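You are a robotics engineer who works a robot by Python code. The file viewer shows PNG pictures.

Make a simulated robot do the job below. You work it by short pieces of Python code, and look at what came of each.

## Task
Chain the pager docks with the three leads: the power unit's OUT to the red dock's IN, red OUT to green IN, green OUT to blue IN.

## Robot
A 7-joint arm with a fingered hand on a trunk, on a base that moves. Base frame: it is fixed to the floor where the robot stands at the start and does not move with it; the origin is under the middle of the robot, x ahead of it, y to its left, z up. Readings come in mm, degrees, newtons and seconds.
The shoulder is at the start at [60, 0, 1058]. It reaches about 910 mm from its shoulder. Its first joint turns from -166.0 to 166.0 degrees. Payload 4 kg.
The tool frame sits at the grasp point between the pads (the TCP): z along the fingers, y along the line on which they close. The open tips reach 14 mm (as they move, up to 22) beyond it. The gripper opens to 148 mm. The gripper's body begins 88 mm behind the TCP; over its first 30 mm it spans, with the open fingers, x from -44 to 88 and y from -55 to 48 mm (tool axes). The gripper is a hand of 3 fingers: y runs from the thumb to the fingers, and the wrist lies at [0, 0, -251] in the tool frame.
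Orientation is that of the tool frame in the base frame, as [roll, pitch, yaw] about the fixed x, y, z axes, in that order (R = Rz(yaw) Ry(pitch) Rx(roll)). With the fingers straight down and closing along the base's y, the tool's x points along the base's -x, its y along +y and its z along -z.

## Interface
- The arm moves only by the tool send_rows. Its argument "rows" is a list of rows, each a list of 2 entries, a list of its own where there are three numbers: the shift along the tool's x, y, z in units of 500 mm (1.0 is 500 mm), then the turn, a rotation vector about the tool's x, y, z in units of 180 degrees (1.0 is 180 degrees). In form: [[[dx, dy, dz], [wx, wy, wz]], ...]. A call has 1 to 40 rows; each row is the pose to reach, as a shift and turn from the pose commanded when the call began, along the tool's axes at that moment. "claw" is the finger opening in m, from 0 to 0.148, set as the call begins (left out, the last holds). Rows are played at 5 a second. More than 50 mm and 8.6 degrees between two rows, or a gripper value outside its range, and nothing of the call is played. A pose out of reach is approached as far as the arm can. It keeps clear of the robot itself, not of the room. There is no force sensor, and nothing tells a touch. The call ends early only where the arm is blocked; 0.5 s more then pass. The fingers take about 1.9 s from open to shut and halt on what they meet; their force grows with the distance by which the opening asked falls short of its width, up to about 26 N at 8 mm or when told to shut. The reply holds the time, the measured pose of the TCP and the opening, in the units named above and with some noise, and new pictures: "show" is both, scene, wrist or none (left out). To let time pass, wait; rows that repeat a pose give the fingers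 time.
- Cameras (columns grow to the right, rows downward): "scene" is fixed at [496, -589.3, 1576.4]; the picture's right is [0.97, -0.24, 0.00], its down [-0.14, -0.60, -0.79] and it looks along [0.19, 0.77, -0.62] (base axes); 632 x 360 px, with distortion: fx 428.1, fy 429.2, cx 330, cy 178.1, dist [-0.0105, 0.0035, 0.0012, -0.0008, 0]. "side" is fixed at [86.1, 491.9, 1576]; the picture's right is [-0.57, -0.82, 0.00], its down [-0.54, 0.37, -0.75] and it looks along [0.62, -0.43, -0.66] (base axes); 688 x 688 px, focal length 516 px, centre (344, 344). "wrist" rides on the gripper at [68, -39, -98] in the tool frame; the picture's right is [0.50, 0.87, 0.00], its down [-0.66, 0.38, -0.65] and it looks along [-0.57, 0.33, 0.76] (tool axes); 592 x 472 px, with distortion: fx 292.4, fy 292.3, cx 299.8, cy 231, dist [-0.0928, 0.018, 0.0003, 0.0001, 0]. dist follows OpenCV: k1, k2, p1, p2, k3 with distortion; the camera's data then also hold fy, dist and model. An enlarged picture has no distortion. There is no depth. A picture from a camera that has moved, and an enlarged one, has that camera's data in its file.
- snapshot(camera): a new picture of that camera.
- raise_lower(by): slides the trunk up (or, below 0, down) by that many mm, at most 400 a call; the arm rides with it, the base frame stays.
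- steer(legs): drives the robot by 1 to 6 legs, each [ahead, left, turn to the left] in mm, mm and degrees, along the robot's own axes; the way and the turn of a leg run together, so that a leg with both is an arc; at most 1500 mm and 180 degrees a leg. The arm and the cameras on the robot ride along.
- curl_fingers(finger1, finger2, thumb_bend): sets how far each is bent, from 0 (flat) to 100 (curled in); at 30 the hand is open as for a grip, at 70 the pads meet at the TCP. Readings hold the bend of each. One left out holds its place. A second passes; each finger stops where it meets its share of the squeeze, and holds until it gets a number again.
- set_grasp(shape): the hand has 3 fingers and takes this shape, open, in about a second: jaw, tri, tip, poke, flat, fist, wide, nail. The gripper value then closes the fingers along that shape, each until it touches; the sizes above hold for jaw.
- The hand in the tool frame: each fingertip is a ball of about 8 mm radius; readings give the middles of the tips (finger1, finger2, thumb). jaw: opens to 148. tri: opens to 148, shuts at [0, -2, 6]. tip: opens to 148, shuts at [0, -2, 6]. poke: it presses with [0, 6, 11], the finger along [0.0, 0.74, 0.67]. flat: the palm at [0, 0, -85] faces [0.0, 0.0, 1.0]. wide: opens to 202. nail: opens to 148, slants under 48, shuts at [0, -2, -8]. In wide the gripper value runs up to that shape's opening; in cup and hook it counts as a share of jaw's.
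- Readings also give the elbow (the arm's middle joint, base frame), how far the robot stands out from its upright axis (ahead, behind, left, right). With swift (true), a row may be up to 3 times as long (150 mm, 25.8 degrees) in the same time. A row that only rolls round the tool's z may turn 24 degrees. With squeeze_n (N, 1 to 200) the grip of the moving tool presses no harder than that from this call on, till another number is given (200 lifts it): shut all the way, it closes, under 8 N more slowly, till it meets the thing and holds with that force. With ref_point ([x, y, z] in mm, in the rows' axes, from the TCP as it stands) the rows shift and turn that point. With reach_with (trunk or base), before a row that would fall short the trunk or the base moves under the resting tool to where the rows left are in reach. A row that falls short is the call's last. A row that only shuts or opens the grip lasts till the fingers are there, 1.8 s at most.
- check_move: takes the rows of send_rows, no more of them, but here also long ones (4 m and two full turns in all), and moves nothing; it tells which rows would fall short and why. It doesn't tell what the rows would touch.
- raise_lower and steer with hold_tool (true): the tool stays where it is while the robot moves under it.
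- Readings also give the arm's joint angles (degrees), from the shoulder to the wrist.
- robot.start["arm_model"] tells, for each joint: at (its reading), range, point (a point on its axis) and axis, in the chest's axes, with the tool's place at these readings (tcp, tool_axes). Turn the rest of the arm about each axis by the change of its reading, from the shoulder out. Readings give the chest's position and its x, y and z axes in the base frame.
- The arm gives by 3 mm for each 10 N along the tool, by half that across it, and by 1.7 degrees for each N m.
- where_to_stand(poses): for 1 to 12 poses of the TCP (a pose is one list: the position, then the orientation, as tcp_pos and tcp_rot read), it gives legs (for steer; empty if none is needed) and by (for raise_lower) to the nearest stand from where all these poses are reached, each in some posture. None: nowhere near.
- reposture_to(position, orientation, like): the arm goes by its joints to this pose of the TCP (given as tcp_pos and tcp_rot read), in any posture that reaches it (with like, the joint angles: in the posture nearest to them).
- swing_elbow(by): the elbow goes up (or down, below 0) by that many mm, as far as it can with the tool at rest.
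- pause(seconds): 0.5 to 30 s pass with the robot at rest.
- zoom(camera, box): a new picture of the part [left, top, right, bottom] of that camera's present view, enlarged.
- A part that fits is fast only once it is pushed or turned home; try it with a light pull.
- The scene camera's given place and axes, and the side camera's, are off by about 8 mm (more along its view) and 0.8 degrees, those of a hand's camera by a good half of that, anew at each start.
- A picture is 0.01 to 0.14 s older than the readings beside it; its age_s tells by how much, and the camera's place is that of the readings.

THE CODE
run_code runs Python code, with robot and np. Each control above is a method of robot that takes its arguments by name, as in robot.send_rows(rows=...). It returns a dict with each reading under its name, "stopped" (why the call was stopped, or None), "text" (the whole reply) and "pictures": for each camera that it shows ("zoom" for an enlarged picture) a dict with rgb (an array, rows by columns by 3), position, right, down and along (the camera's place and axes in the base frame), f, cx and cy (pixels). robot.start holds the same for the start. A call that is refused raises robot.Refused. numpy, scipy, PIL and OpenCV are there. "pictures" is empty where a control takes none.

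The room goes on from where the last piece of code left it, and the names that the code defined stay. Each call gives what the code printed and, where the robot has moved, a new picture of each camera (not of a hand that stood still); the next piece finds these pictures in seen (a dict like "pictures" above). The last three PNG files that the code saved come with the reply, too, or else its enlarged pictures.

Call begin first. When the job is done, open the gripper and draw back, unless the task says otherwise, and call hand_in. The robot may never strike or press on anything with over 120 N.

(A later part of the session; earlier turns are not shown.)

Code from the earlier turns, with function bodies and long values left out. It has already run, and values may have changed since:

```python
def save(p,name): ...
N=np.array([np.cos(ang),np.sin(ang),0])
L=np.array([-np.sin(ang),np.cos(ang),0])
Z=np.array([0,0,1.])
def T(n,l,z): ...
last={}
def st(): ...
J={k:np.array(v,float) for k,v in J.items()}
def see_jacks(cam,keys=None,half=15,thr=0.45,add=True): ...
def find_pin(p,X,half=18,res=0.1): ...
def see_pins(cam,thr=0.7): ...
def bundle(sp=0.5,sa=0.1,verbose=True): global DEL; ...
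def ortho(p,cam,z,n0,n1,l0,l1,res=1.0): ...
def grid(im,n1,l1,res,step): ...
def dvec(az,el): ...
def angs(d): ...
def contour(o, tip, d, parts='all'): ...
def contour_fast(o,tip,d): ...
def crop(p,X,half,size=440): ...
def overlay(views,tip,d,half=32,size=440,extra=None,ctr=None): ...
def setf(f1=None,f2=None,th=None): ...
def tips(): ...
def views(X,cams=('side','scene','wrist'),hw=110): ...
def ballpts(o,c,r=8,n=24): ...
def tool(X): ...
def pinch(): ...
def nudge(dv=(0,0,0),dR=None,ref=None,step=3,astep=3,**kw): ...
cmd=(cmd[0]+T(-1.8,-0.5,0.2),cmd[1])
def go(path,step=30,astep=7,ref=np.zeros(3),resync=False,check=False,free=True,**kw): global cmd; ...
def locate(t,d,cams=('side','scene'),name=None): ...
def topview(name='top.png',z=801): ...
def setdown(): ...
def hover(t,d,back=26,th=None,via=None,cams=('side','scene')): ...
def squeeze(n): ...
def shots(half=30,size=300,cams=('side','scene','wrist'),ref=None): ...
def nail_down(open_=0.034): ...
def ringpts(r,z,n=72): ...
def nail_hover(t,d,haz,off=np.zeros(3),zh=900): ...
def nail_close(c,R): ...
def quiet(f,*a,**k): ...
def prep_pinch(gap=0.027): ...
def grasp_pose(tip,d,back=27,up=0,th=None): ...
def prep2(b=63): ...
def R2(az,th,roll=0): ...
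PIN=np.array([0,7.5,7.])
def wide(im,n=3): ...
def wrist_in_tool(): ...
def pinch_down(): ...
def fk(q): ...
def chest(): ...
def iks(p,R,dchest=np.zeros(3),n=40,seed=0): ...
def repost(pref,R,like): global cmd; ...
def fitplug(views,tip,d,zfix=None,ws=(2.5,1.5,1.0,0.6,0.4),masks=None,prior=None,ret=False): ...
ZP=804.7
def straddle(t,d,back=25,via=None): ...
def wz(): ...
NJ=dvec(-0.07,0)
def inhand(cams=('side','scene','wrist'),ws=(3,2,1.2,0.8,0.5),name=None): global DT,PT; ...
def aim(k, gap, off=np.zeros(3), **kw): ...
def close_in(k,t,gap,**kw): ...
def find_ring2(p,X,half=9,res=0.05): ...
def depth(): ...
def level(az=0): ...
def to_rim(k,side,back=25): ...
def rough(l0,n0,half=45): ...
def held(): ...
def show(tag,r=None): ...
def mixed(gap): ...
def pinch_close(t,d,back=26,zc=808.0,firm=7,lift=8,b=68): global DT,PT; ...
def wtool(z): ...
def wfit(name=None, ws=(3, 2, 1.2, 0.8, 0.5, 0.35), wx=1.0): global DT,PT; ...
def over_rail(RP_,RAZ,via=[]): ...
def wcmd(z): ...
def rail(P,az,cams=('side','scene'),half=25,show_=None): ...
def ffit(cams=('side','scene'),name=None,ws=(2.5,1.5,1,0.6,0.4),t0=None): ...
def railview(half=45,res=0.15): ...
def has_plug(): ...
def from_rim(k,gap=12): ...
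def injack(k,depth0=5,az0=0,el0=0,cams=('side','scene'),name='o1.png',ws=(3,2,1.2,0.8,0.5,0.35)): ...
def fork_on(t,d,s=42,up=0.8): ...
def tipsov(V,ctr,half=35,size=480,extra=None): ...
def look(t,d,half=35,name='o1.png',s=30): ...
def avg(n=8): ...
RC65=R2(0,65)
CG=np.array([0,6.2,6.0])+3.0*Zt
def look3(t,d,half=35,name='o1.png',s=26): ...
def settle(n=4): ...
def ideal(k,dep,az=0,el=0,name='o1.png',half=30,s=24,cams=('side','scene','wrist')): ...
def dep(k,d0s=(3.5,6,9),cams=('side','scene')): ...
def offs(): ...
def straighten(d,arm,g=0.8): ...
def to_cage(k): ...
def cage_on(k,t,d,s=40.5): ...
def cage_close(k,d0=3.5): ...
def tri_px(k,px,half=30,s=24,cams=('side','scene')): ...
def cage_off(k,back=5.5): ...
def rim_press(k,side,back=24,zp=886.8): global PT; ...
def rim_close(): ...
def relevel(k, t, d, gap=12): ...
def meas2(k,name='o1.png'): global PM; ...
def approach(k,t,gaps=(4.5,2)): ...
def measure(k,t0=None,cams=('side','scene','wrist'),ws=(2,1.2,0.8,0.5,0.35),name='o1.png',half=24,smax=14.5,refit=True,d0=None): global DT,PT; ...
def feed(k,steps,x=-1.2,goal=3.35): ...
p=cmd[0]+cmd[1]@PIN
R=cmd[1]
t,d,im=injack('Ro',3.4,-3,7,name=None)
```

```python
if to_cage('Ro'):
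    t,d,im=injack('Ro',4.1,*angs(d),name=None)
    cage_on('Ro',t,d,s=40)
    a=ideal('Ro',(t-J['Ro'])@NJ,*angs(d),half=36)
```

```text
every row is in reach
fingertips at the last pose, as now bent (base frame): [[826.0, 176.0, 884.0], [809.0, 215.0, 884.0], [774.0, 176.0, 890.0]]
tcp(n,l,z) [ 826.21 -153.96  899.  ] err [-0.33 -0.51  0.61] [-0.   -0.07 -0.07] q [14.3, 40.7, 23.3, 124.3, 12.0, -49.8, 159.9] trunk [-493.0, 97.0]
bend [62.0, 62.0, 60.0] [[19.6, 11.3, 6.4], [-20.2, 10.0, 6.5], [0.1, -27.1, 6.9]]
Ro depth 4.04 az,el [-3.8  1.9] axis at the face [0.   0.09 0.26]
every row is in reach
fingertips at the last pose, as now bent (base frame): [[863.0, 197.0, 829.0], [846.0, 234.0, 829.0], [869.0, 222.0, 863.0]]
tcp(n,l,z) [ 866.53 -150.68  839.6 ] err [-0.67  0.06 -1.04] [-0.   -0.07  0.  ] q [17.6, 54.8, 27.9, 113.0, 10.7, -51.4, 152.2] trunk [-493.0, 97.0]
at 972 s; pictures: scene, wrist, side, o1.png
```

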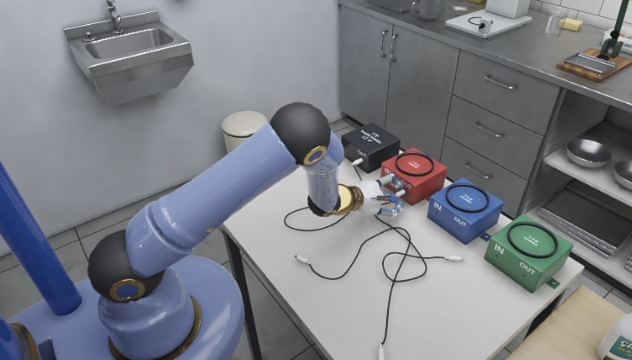

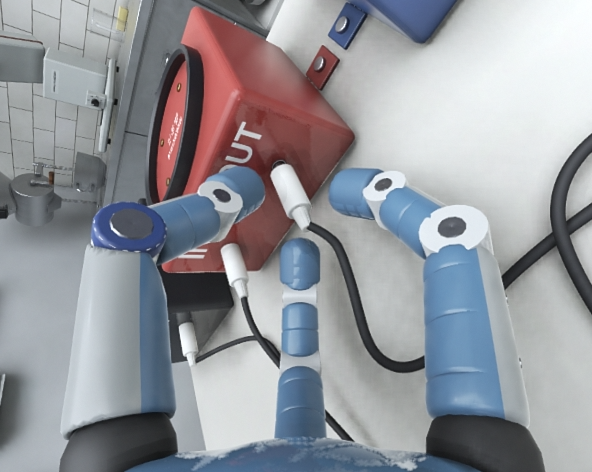

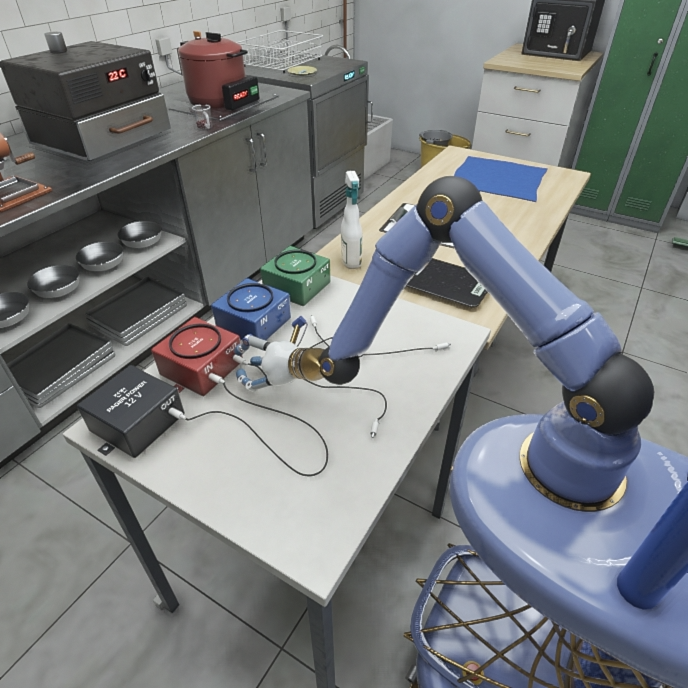

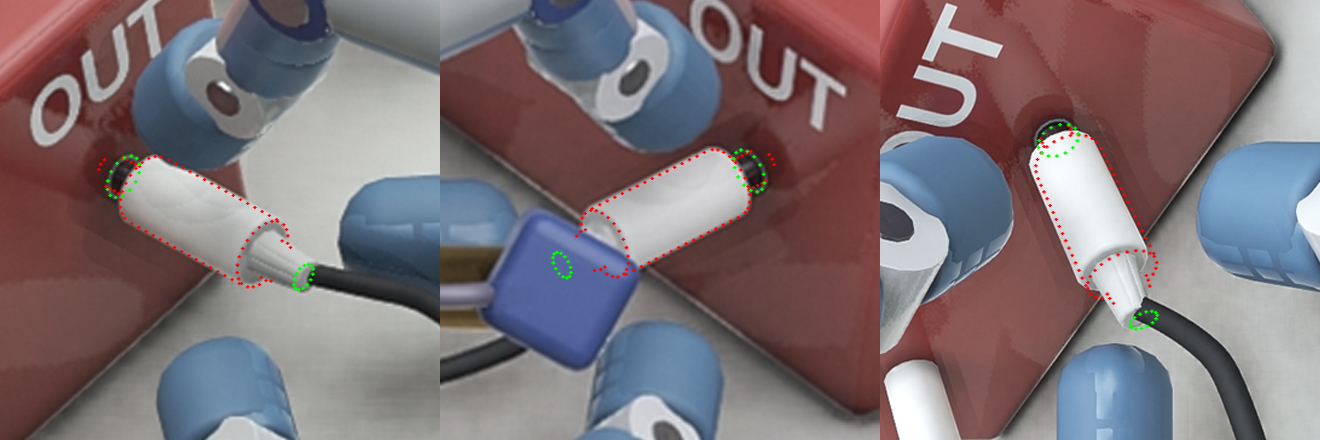

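```python
a=cage_close('Ro',4.0)
nudge(Z*0.8+N*0.5,ref=CG,free=False,step=1.2,squeeze_n=40); setf(69.4,69.4,68.8); st()
nudge(N*5.0,ref=CG,free=False,step=1.3); st(); print(last['bend'],last['fingertips']); o=dep('Ro',(4.5,6,7.5))
save(np.vstack([a,ideal('Ro',o[1],name=None)]),'o1.png')
```

```text
bend [68.0, 68.0, 66.0] [[9.9, 6.1, 6.4], [-11.0, 6.2, 6.1], [0.0, -15.4, 5.3]]
bend [68.0, 68.0, 68.0] [[10.5, 5.7, 5.3], [-9.3, 5.6, 6.0], [0.8, -10.8, 5.9]]
tcp(n,l,z) [ 867.21 -152.84  841.1 ] err [-0.56  0.39 -0.83] [-0.  -0.1  0. ] q [17.9, 54.6, 28.0, 113.1, 10.5, -51.2, 152.3] trunk [-493.0, 97.0]
bend [68.0, 68.0, 68.0] tips [[9.6, 4.5, 7.8], [-9.7, 3.9, 7.2], [0.8, -10.8, 5.9]]
tcp(n,l,z) [ 866.85 -151.92  843.5 ] err [-1.41  1.32  0.77] [-0.  0.  0.] q [17.9, 54.4, 28.0, 113.3, 10.7, -51.0, 152.3] trunk [-493.0, 97.0]
tcp(n,l,z) [ 872.35 -152.61  843.1 ] err [-0.92  0.62  0.37] [-0.  -0.1  0. ] q [17.8, 54.7, 28.0, 112.2, 10.7, -50.2, 152.1] trunk [-493.0, 97.0]
[66.0, 69.0, 68.0] [[11.7, 8.4, 6.3], [-8.9, 8.5, 4.7], [0.3, -11.7, 6.0]]
Ro depth fits [4.84, 4.84, 4.84]
at 981 s; pictures: scene, wrist, side, o1.png
```

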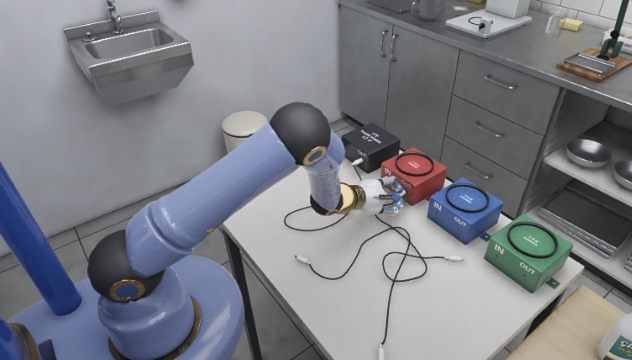

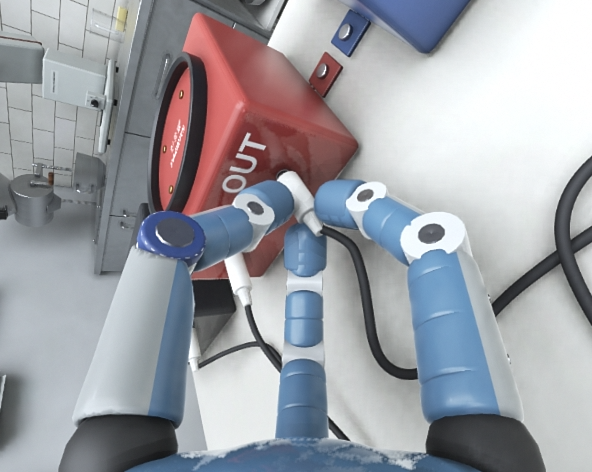

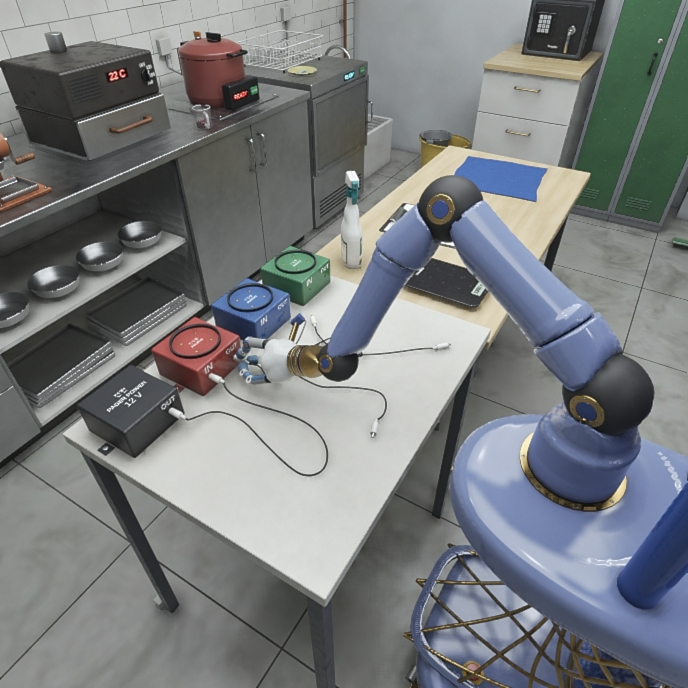

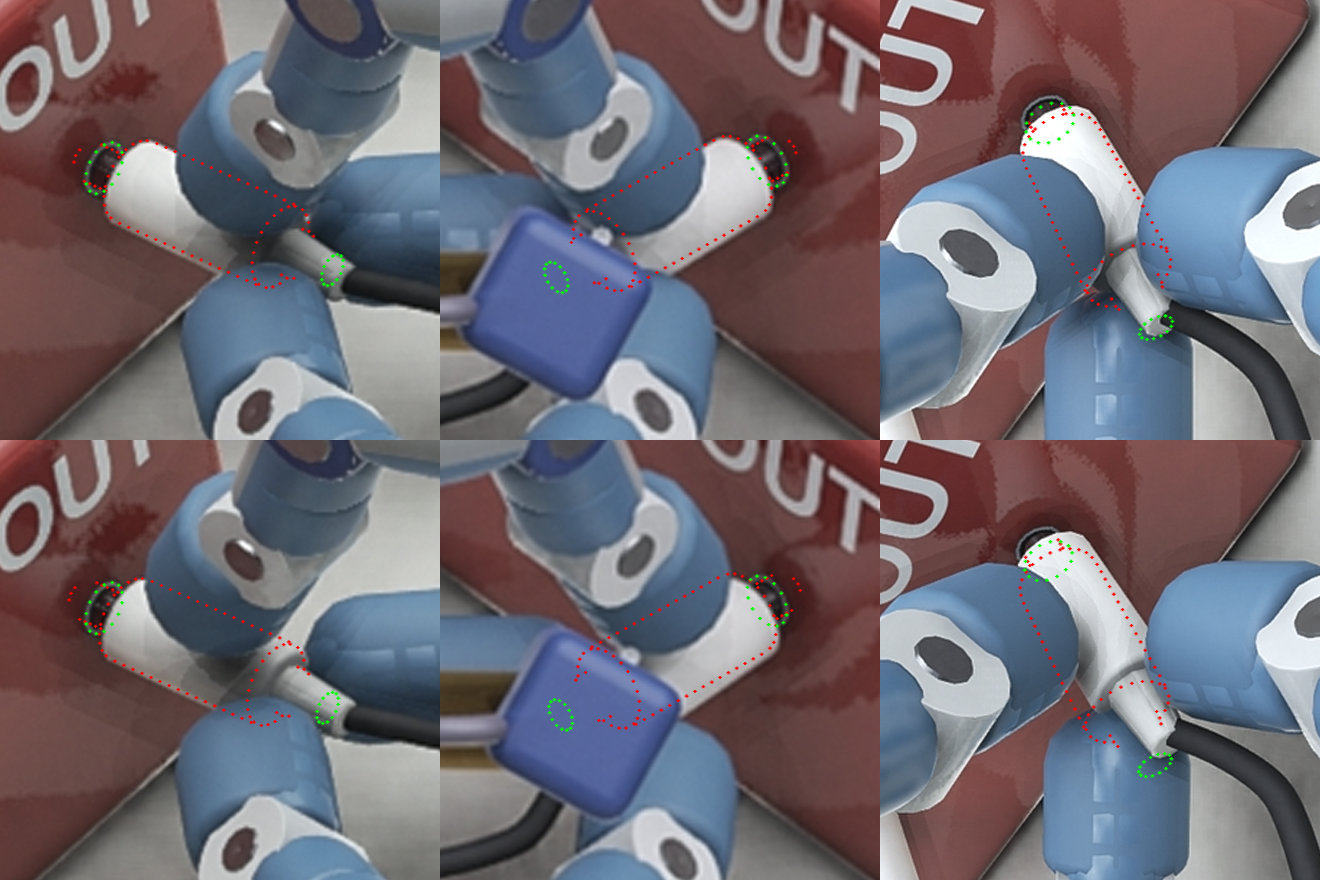

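```python
squeeze(26); setf(70,70,70); nudge(Z*1.3+L*0.5,ref=CG,free=False,step=1.3); st(); print(last['bend'],last['fingertips']); o=dep('Ro',(4.5,6,7.5))
a=ideal('Ro',o[1],name=None)
nudge(N*3.0,ref=CG,free=False,step=1.3); st(); print(last['bend'],last['fingertips']); o=dep('Ro',(5,6.5,8))
save(np.vstack([a,ideal('Ro',o[1],name=None)]),'o1.png')
```

```text
bend [69.0, 68.0, 69.0] tips [[7.8, 3.5, 7.2], [-11.1, 3.0, 6.5], [-0.1, -11.9, 6.8]]
tcp(n,l,z) [ 873.38 -150.77  844.8 ] err [0.12 1.96 0.77] [0.1 0.1 0.1] q [17.8, 54.5, 28.1, 112.1, 10.8, -50.0, 152.0] trunk [-493.0, 97.0]
[66.0, 69.0, 72.0] [[13.2, 7.8, 7.1], [-6.1, 9.1, 6.8], [0.9, -4.0, 3.1]]
Ro depth fits [7.02, 7.02, 7.03]
tcp(n,l,z) [ 873.86 -150.44  842.5 ] err [-2.4   2.29 -1.53] [0.1 0.  0.2] q [17.8, 54.7, 28.0, 111.8, 10.8, -49.7, 151.9] trunk [-493.0, 97.0]
[70.0, 68.0, 70.0] [[9.2, 4.1, 4.9], [-9.6, 4.9, 7.5], [-0.2, -8.6, 6.8]]
Ro depth fits [8.39, 8.38, 8.38]
at 985 s; pictures: scene, wrist, side, o1.png
```

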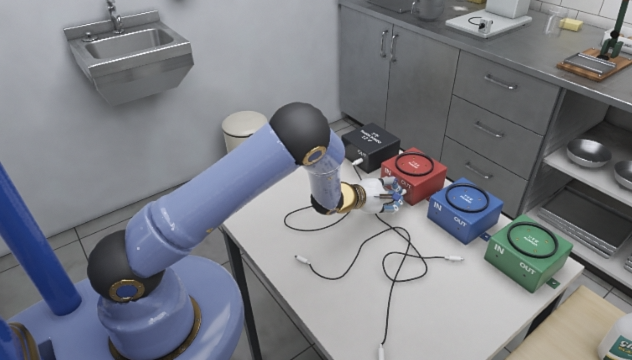

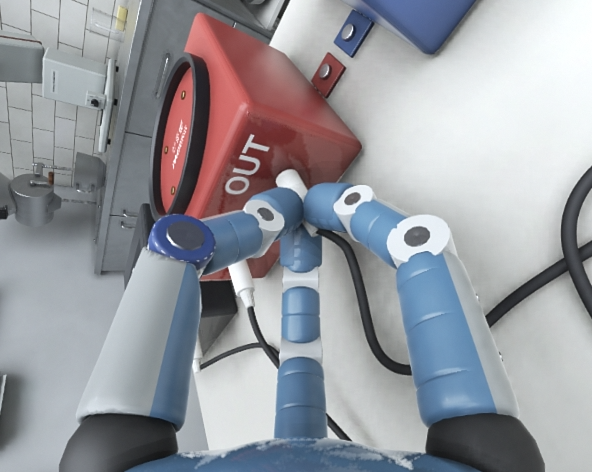

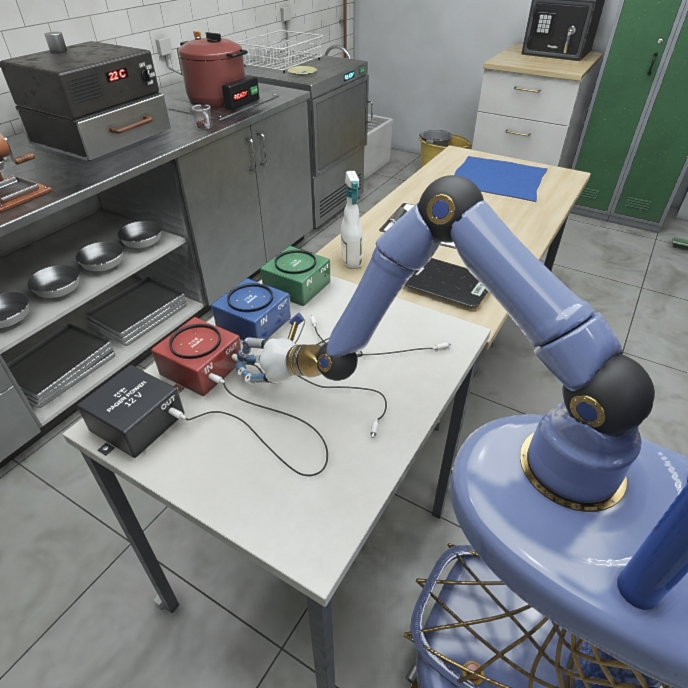

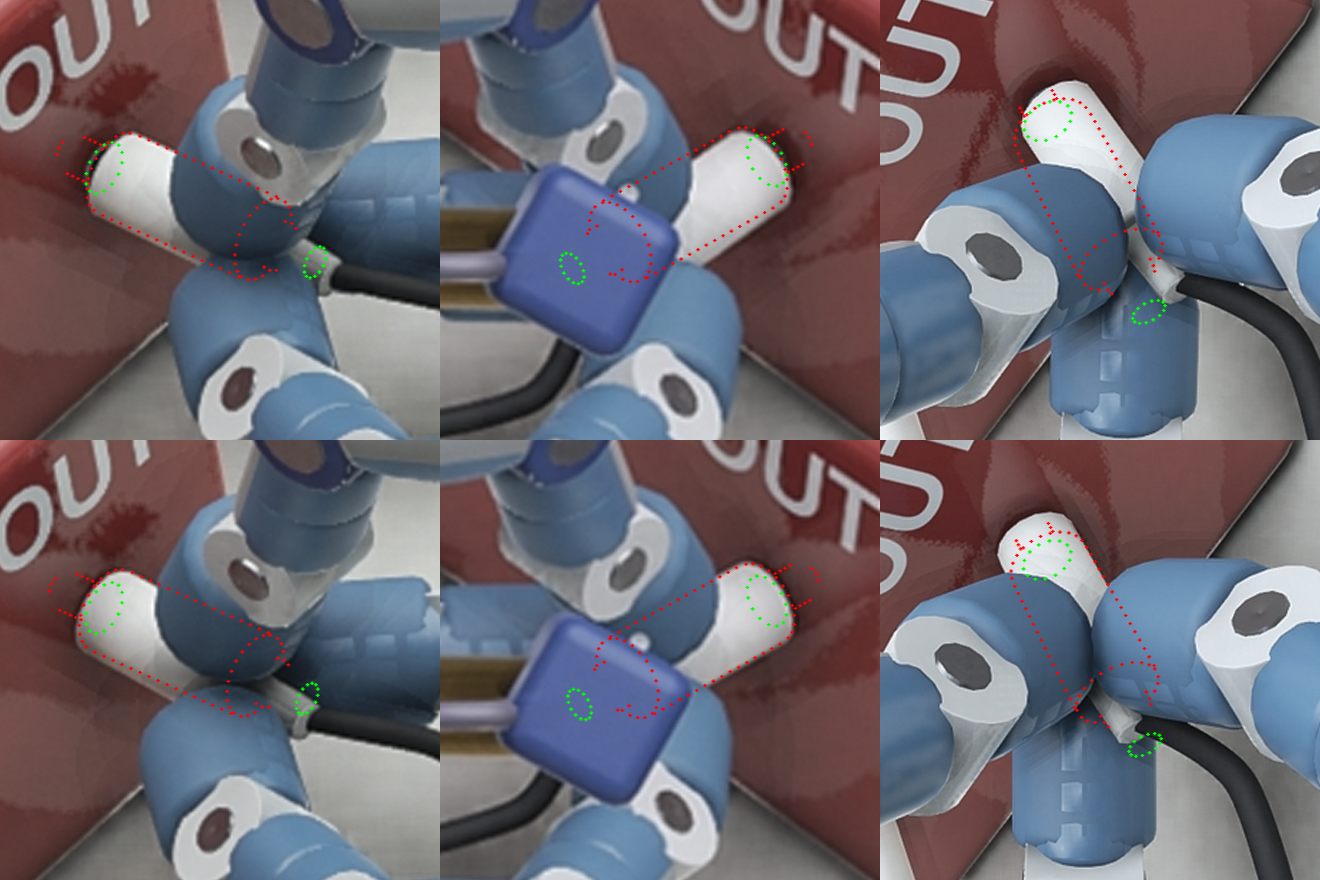

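```python
def wiggle(a=1.0):
    p=cmd[0]+cmd[1]@CG; R=cmd[1]
    go([(p+Z*a,R),(p-L*a,R),(p-Z*a,R),(p+L*a,R),(p,R)],ref=CG,free=False,step=1.0); st(); print(last['bend'],last['fingertips'])
nudge(N*3.5+Z*1.2-L*1.0,ref=CG,free=False,step=1.3); st(); o=dep('Ro',(8.5,9.2))
a=ideal('Ro',9.2,name=None); wiggle(); o=dep('Ro',(8.5,9.2))
save(np.vstack([a,ideal('Ro',9.2,name=None)]),'o1.png')
```

```text
off by [-5.74  1.69 -0.23] 0.5 None
tcp(n,l,z) [ 874.02 -152.04  845.  ] err [-5.74  1.69 -0.23] [0.2 0.4 0.1] q [17.8, 54.6, 28.0, 111.4, 11.1, -49.1, 151.7] trunk [-493.0, 97.0]
Ro depth fits [8.45, 9.21]
off by [-5.83  1.73  2.47] 0.1 None
tcp(n,l,z) [ 873.93 -152.    847.7 ] err [-5.83  1.73  2.47] [-0.   0.1  0.1] q [18.0, 54.5, 28.2, 111.6, 10.9, -49.3, 151.8] trunk [-493.0, 97.0]
[69.0, 67.0, 73.0] [[8.7, 4.8, 6.1], [-10.8, 6.8, 6.8], [0.3, -2.1, 2.2]]
Ro depth fits [8.5, 9.2]
at 988 s; pictures: scene, wrist, side, o1.png
```

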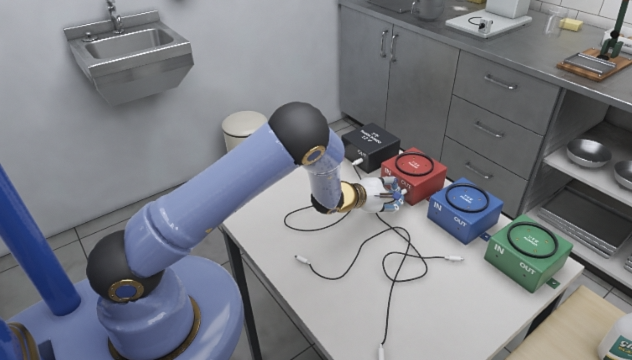

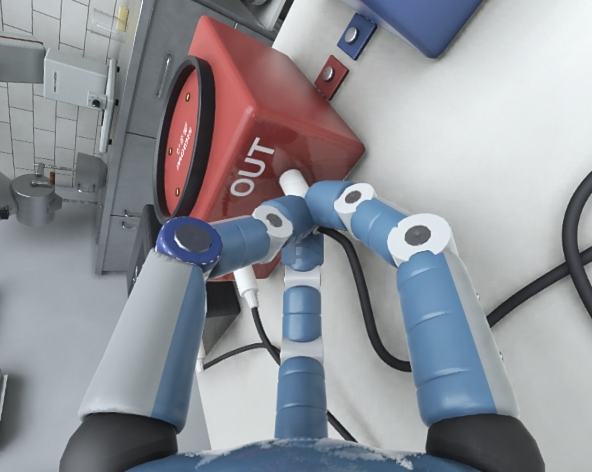

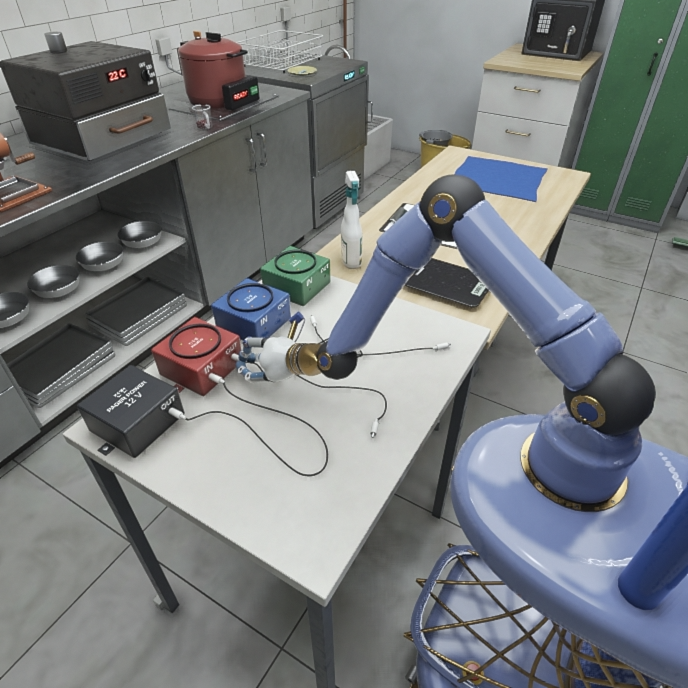

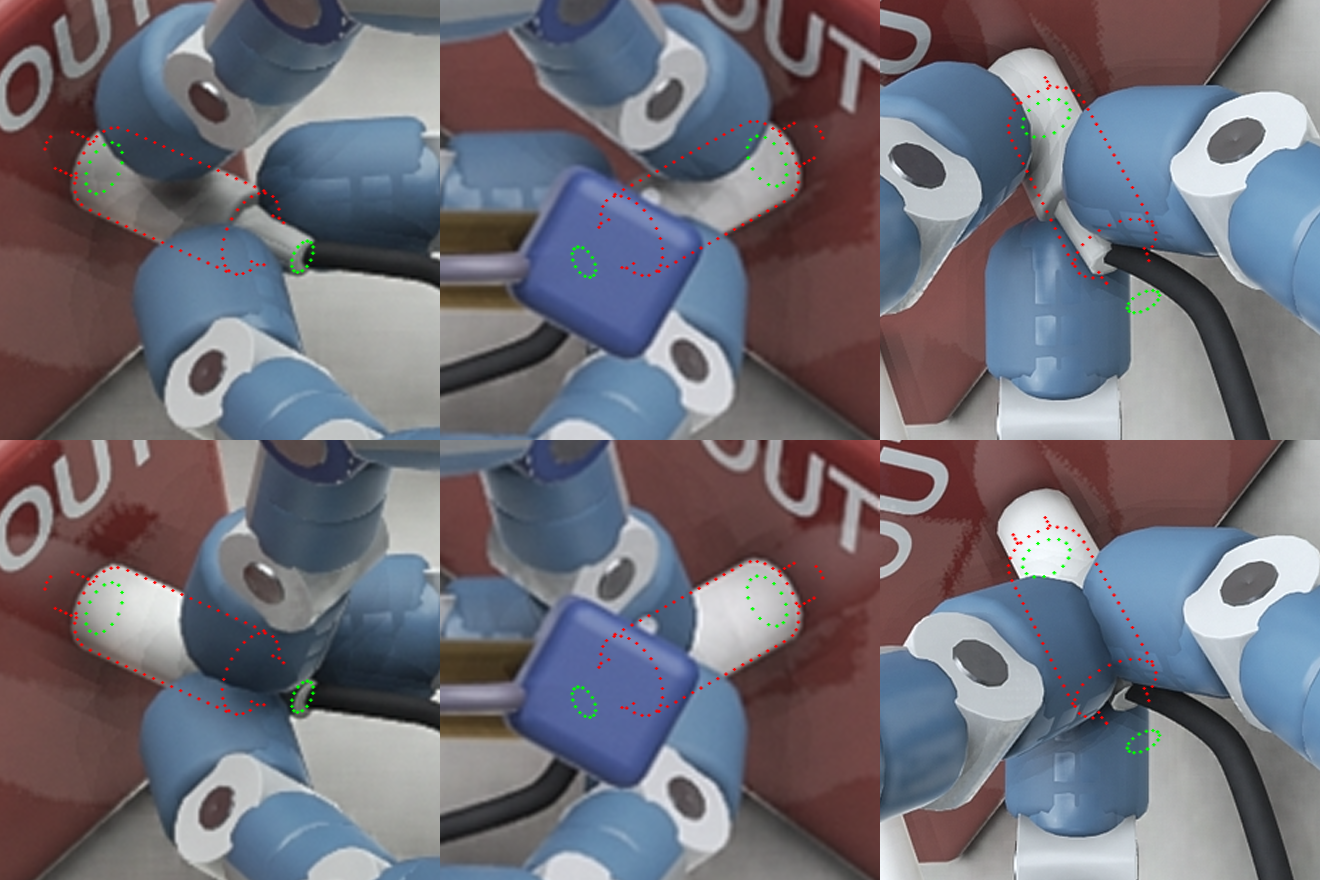

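```python
cage_off('Ro')
```

```text
tcp(n,l,z) [ 873.82 -152.5   846.6 ] err [-0.45  1.23  1.37] [-0.   0.1  0.1] q [18.1, 54.4, 28.3, 112.1, 10.8, -49.8, 151.9] trunk [-493.0, 97.0]
bend [61.0, 61.0, 60.0] [[20.8, 12.4, 6.2], [-22.1, 12.4, 5.8], [-0.1, -26.8, 6.4]]
tcp(n,l,z) [ 795.79 -155.41  924.7 ] err [ 1.14 -1.26 -0.4 ] [-0.07  0.07 -0.  ] q [23.4, 36.2, 33.6, 131.2, 15.0, -50.9, 154.6] trunk [-493.0, 97.0]
Ro depth 9.52 az,el [-0.6  0.9] axis at the face [-0.   -0.01  0.04]
at 994 s; pictures: scene, wrist, side, o1.png
```

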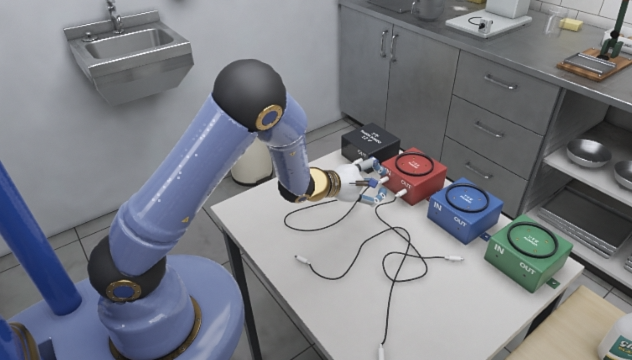

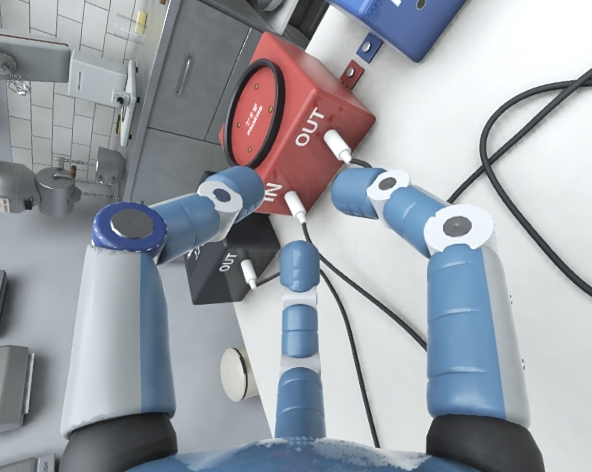

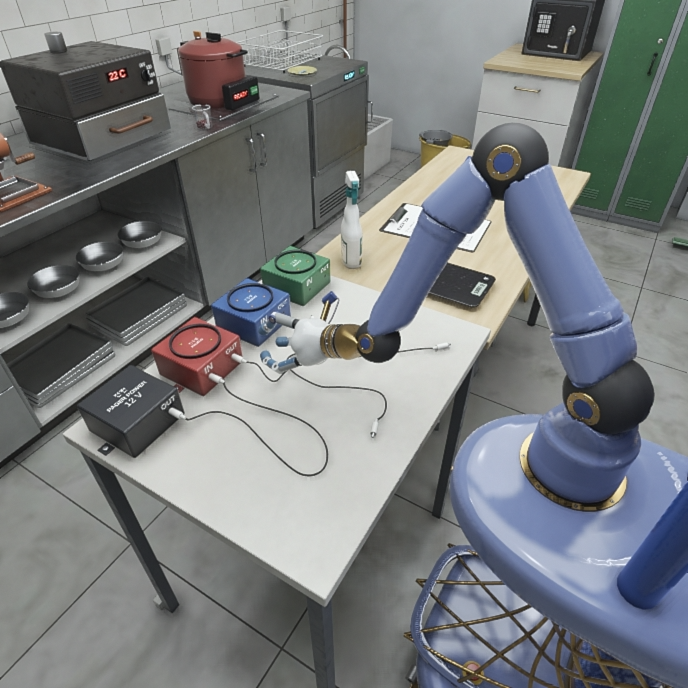

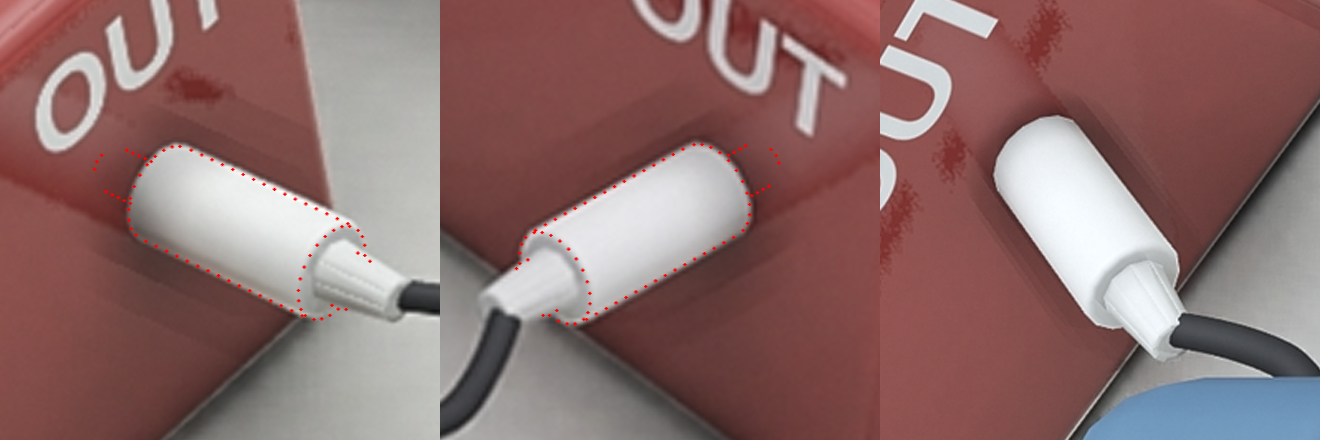

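```python
go([(T(740,-100,1000),R2(0,55)),(T(800,60,1080),R2(0,55))],ref=PIN,step=25); st()
topview()
```

```text
tcp(n,l,z) [ 798.73   60.67 1090.9 ] err [0.12 0.5  0.56] [-0.07  0.14  0.07] q [-5.2, 22.4, 37.6, 101.2, 96.7, -40.6, 94.1] trunk [-493.0, 97.0]
at 997 s; pictures: scene, wrist, side, top.png
```

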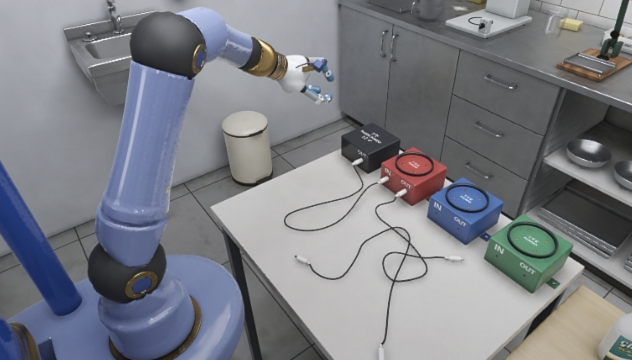

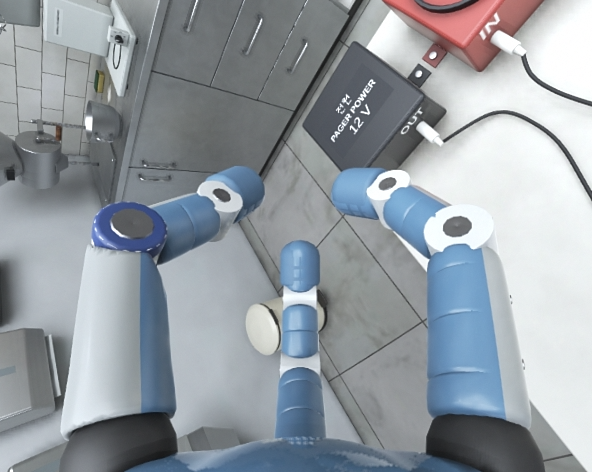

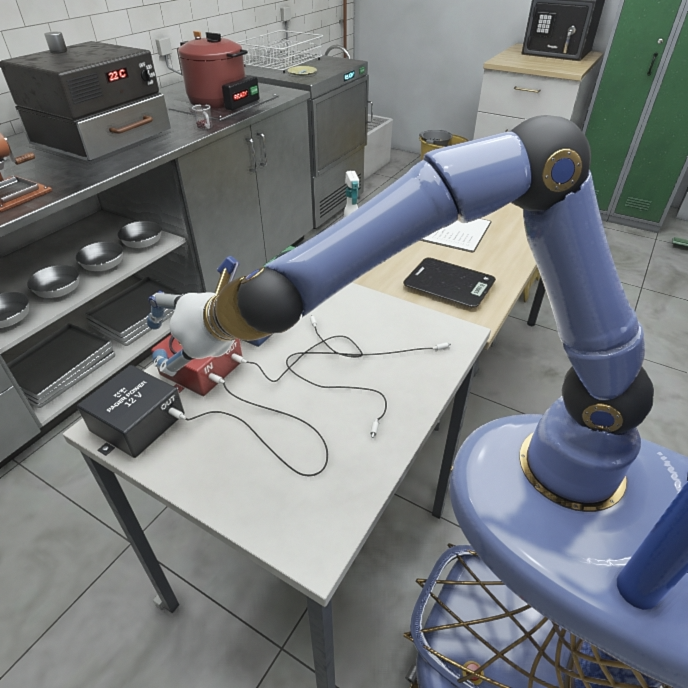

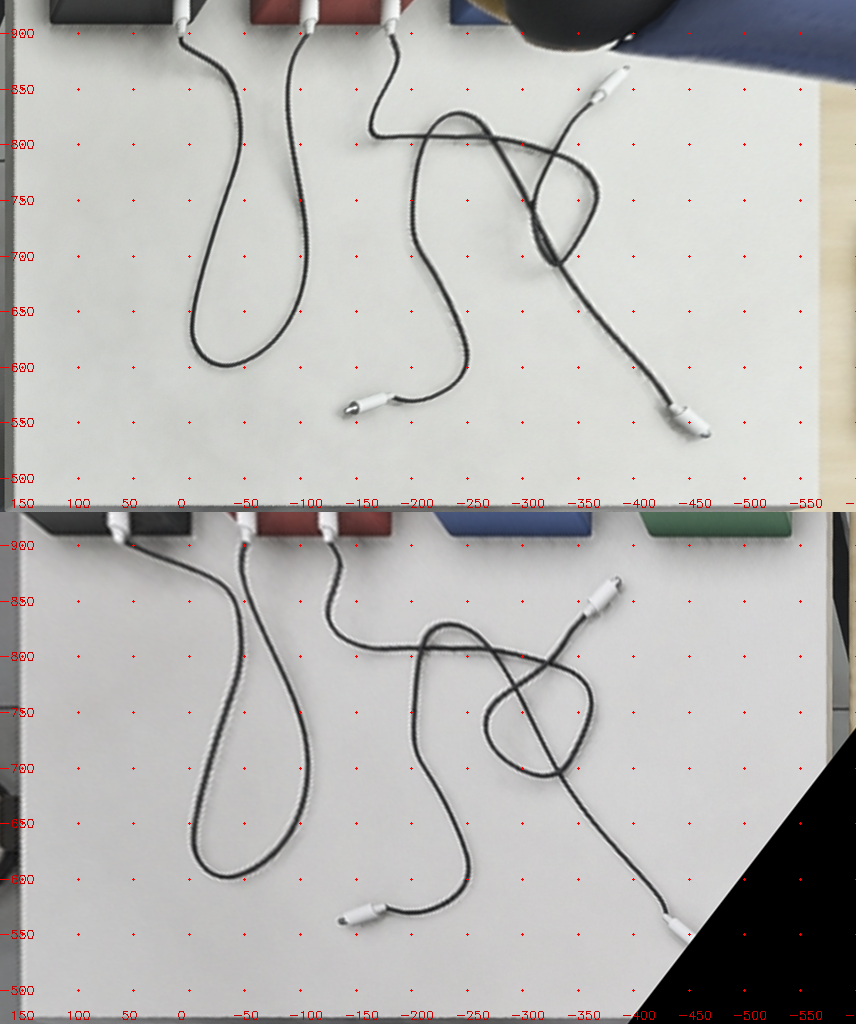

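```python
t,d,im=locate(T(866,-389,ZP),dvec(-43,0),cams=('side','scene'),name='o1.png')
p,R=grasp_pose(t,d,back=25,up=0)
pth=[(T(800,-200,1000),R2(-25,42)),(p+Z*100-d*10,R),(p+Z*3,R),(p+Z*15,R),(T(842,-410,825),R2(-20,42)),(T(845,-428,830),R2(0,42)),(T(860,-428,895),R2(0,42)),(T(971,-428,895),R2(0,42)),(T(860,-428,895),R2(0,42)),(T(885,-443,837),R2(0,42)),(T(830,-443,890),RC65),(T(880,-443,837),RC65)]
print(go(pth,ref=PIN,check=True))
```

```text
plug [ 866.85 -389.44  804.7 ] [-44.1   0. ]
every row is in reach
fingertips at the last pose, as now bent (base frame): [[990.0, -66.0, 833.0], [973.0, -27.0, 833.0], [997.0, -40.0, 868.0]]
at 997 s; pictures: scene, wrist, side, o1.png
```

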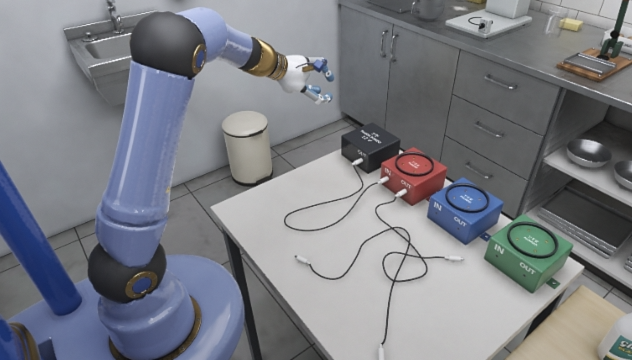

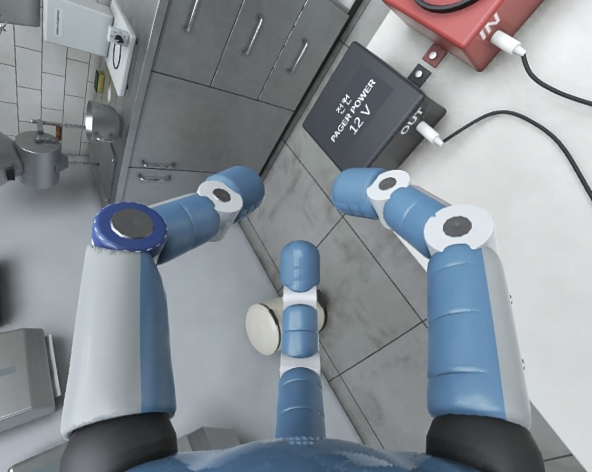

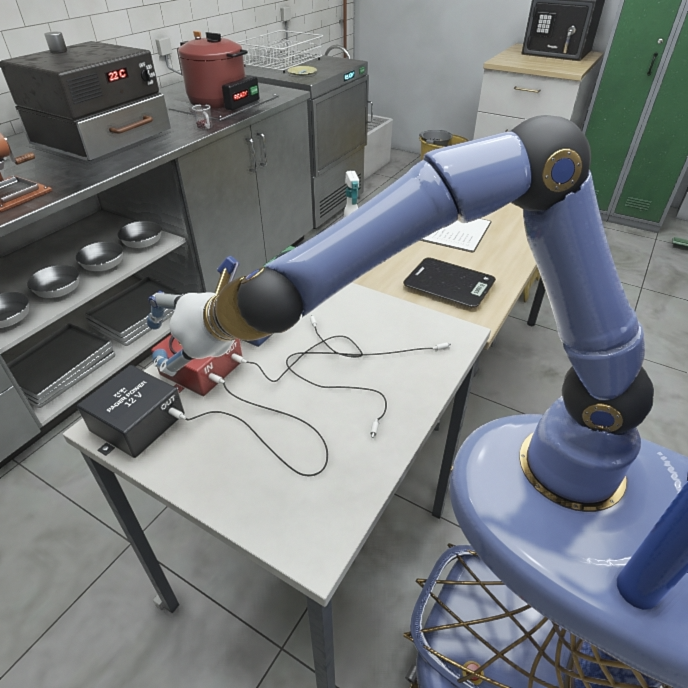

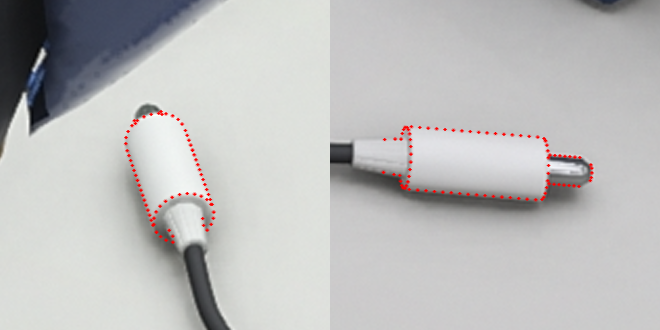

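```python
prep2()
go([(T(800,-200,1000),R2(-25,42)),(p+Z*110-d*10,R)],ref=PIN,step=22,astep=4); st()
t2,d2,im2=straddle(t,d,back=25)
save(im2,'o1.png')
```

```text
bend [63.0, 63.0, 100.0] tips [[18.3, 12.1, 6.4], [-18.3, 10.7, 6.0], [-0.2, 27.5, -37.9]]
tcp(n,l,z) [ 841.76 -365.14  923.9 ] err [-0.44  0.43 -0.77] [ 0.15 -0.05  0.18] q [19.4, 38.1, 17.6, 96.1, 102.5, -33.7, 97.9] trunk [-493.0, 97.0]
tcp(n,l,z) [ 849.76 -371.99  829.6 ] err [ 0.24  0.51 -0.32] [ 0.1  -0.1   0.21] q [15.3, 49.2, 11.1, 94.0, 87.2, -29.4, 115.4] trunk [-493.0, 97.0]
plug [ 866.22 -389.95  804.7 ] [-44.8   0. ]
commanded frame [ 866.05 -390.3   804.7 ]
at 1013 s; pictures: scene, wrist, side, o1.png
```

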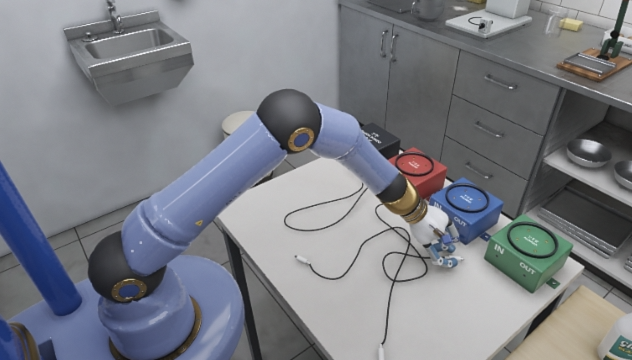

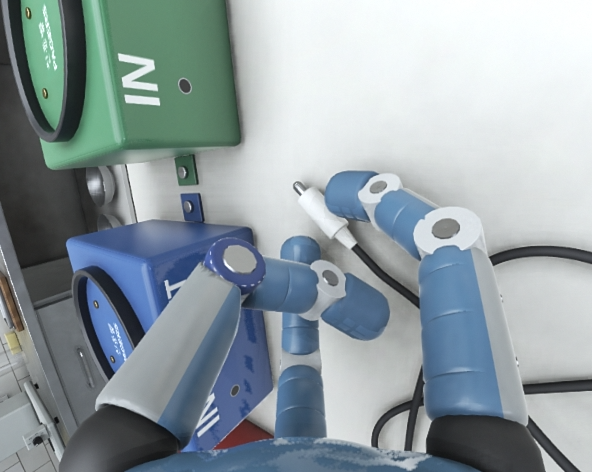

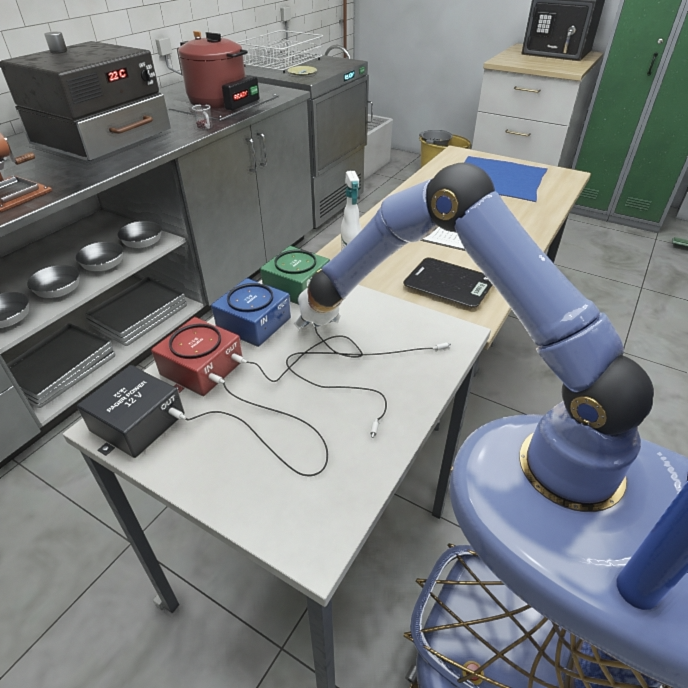

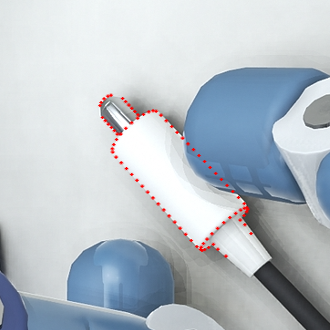

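```python
pinch_close((t+t2)/2,dvec(-44.4,0),back=25)
if 1<offs()[1]<8:
    go([(T(842,-410,822),R2(-20,42)),(T(845,-428,828),R2(0,42))],ref=PIN,step=6,astep=2.5); st(); a=wfit(name='o1.png'); depth()
```

```text
tcp(n,l,z) [ 850.21 -371.97  818.9 ] err [0.98 1.03 0.68] [ 0.   -0.14  0.1 ] q [14.8, 50.6, 10.6, 93.8, 85.5, -29.5, 117.9] trunk [-493.0, 97.0]
bend [67.0, 66.0, 100.0] tips [[12.9, 5.3, 5.0], [-14.1, 6.0, 5.5], [-0.5, 29.2, -38.9]]
bend [66.0, 67.0, 100.0] tips [[10.6, 7.6, 6.9], [-11.2, 7.2, 7.0], [0.0, 28.0, -40.2]]
[ 848.13 -373.17  808.98]
bend [67.0, 68.0, 100.0] tips [[12.7, 6.6, 6.4], [-11.5, 5.7, 6.2], [0.4, 27.3, -41.0]]
wrist fit: in tool [  0.11 -12.79  28.95] [-0.01 -0.73  0.68] az,el [-44.   -0.8]
pinch 29.3 mm behind the tip, 3.7 mm above the axis; tips apart 24.2
tcp(n,l,z) [ 844.04 -430.08  839.7 ] err [-1.39 -1.56  1.11] [ 0.14 -0.   -0.14] q [47.2, 51.9, 27.8, 92.9, 33.5, 3.7, 110.9] trunk [-493.0, 97.0]
wrist fit: in tool [ -0.2  -12.    30.46] [ 0.02 -0.74  0.67] az,el [-1.6 -0.3]
pinch 29.7 mm behind the tip, 5.7 mm above the axis; tips apart 24.2
at 1025 s; pictures: scene, wrist, side, o3.png, o1.png
```

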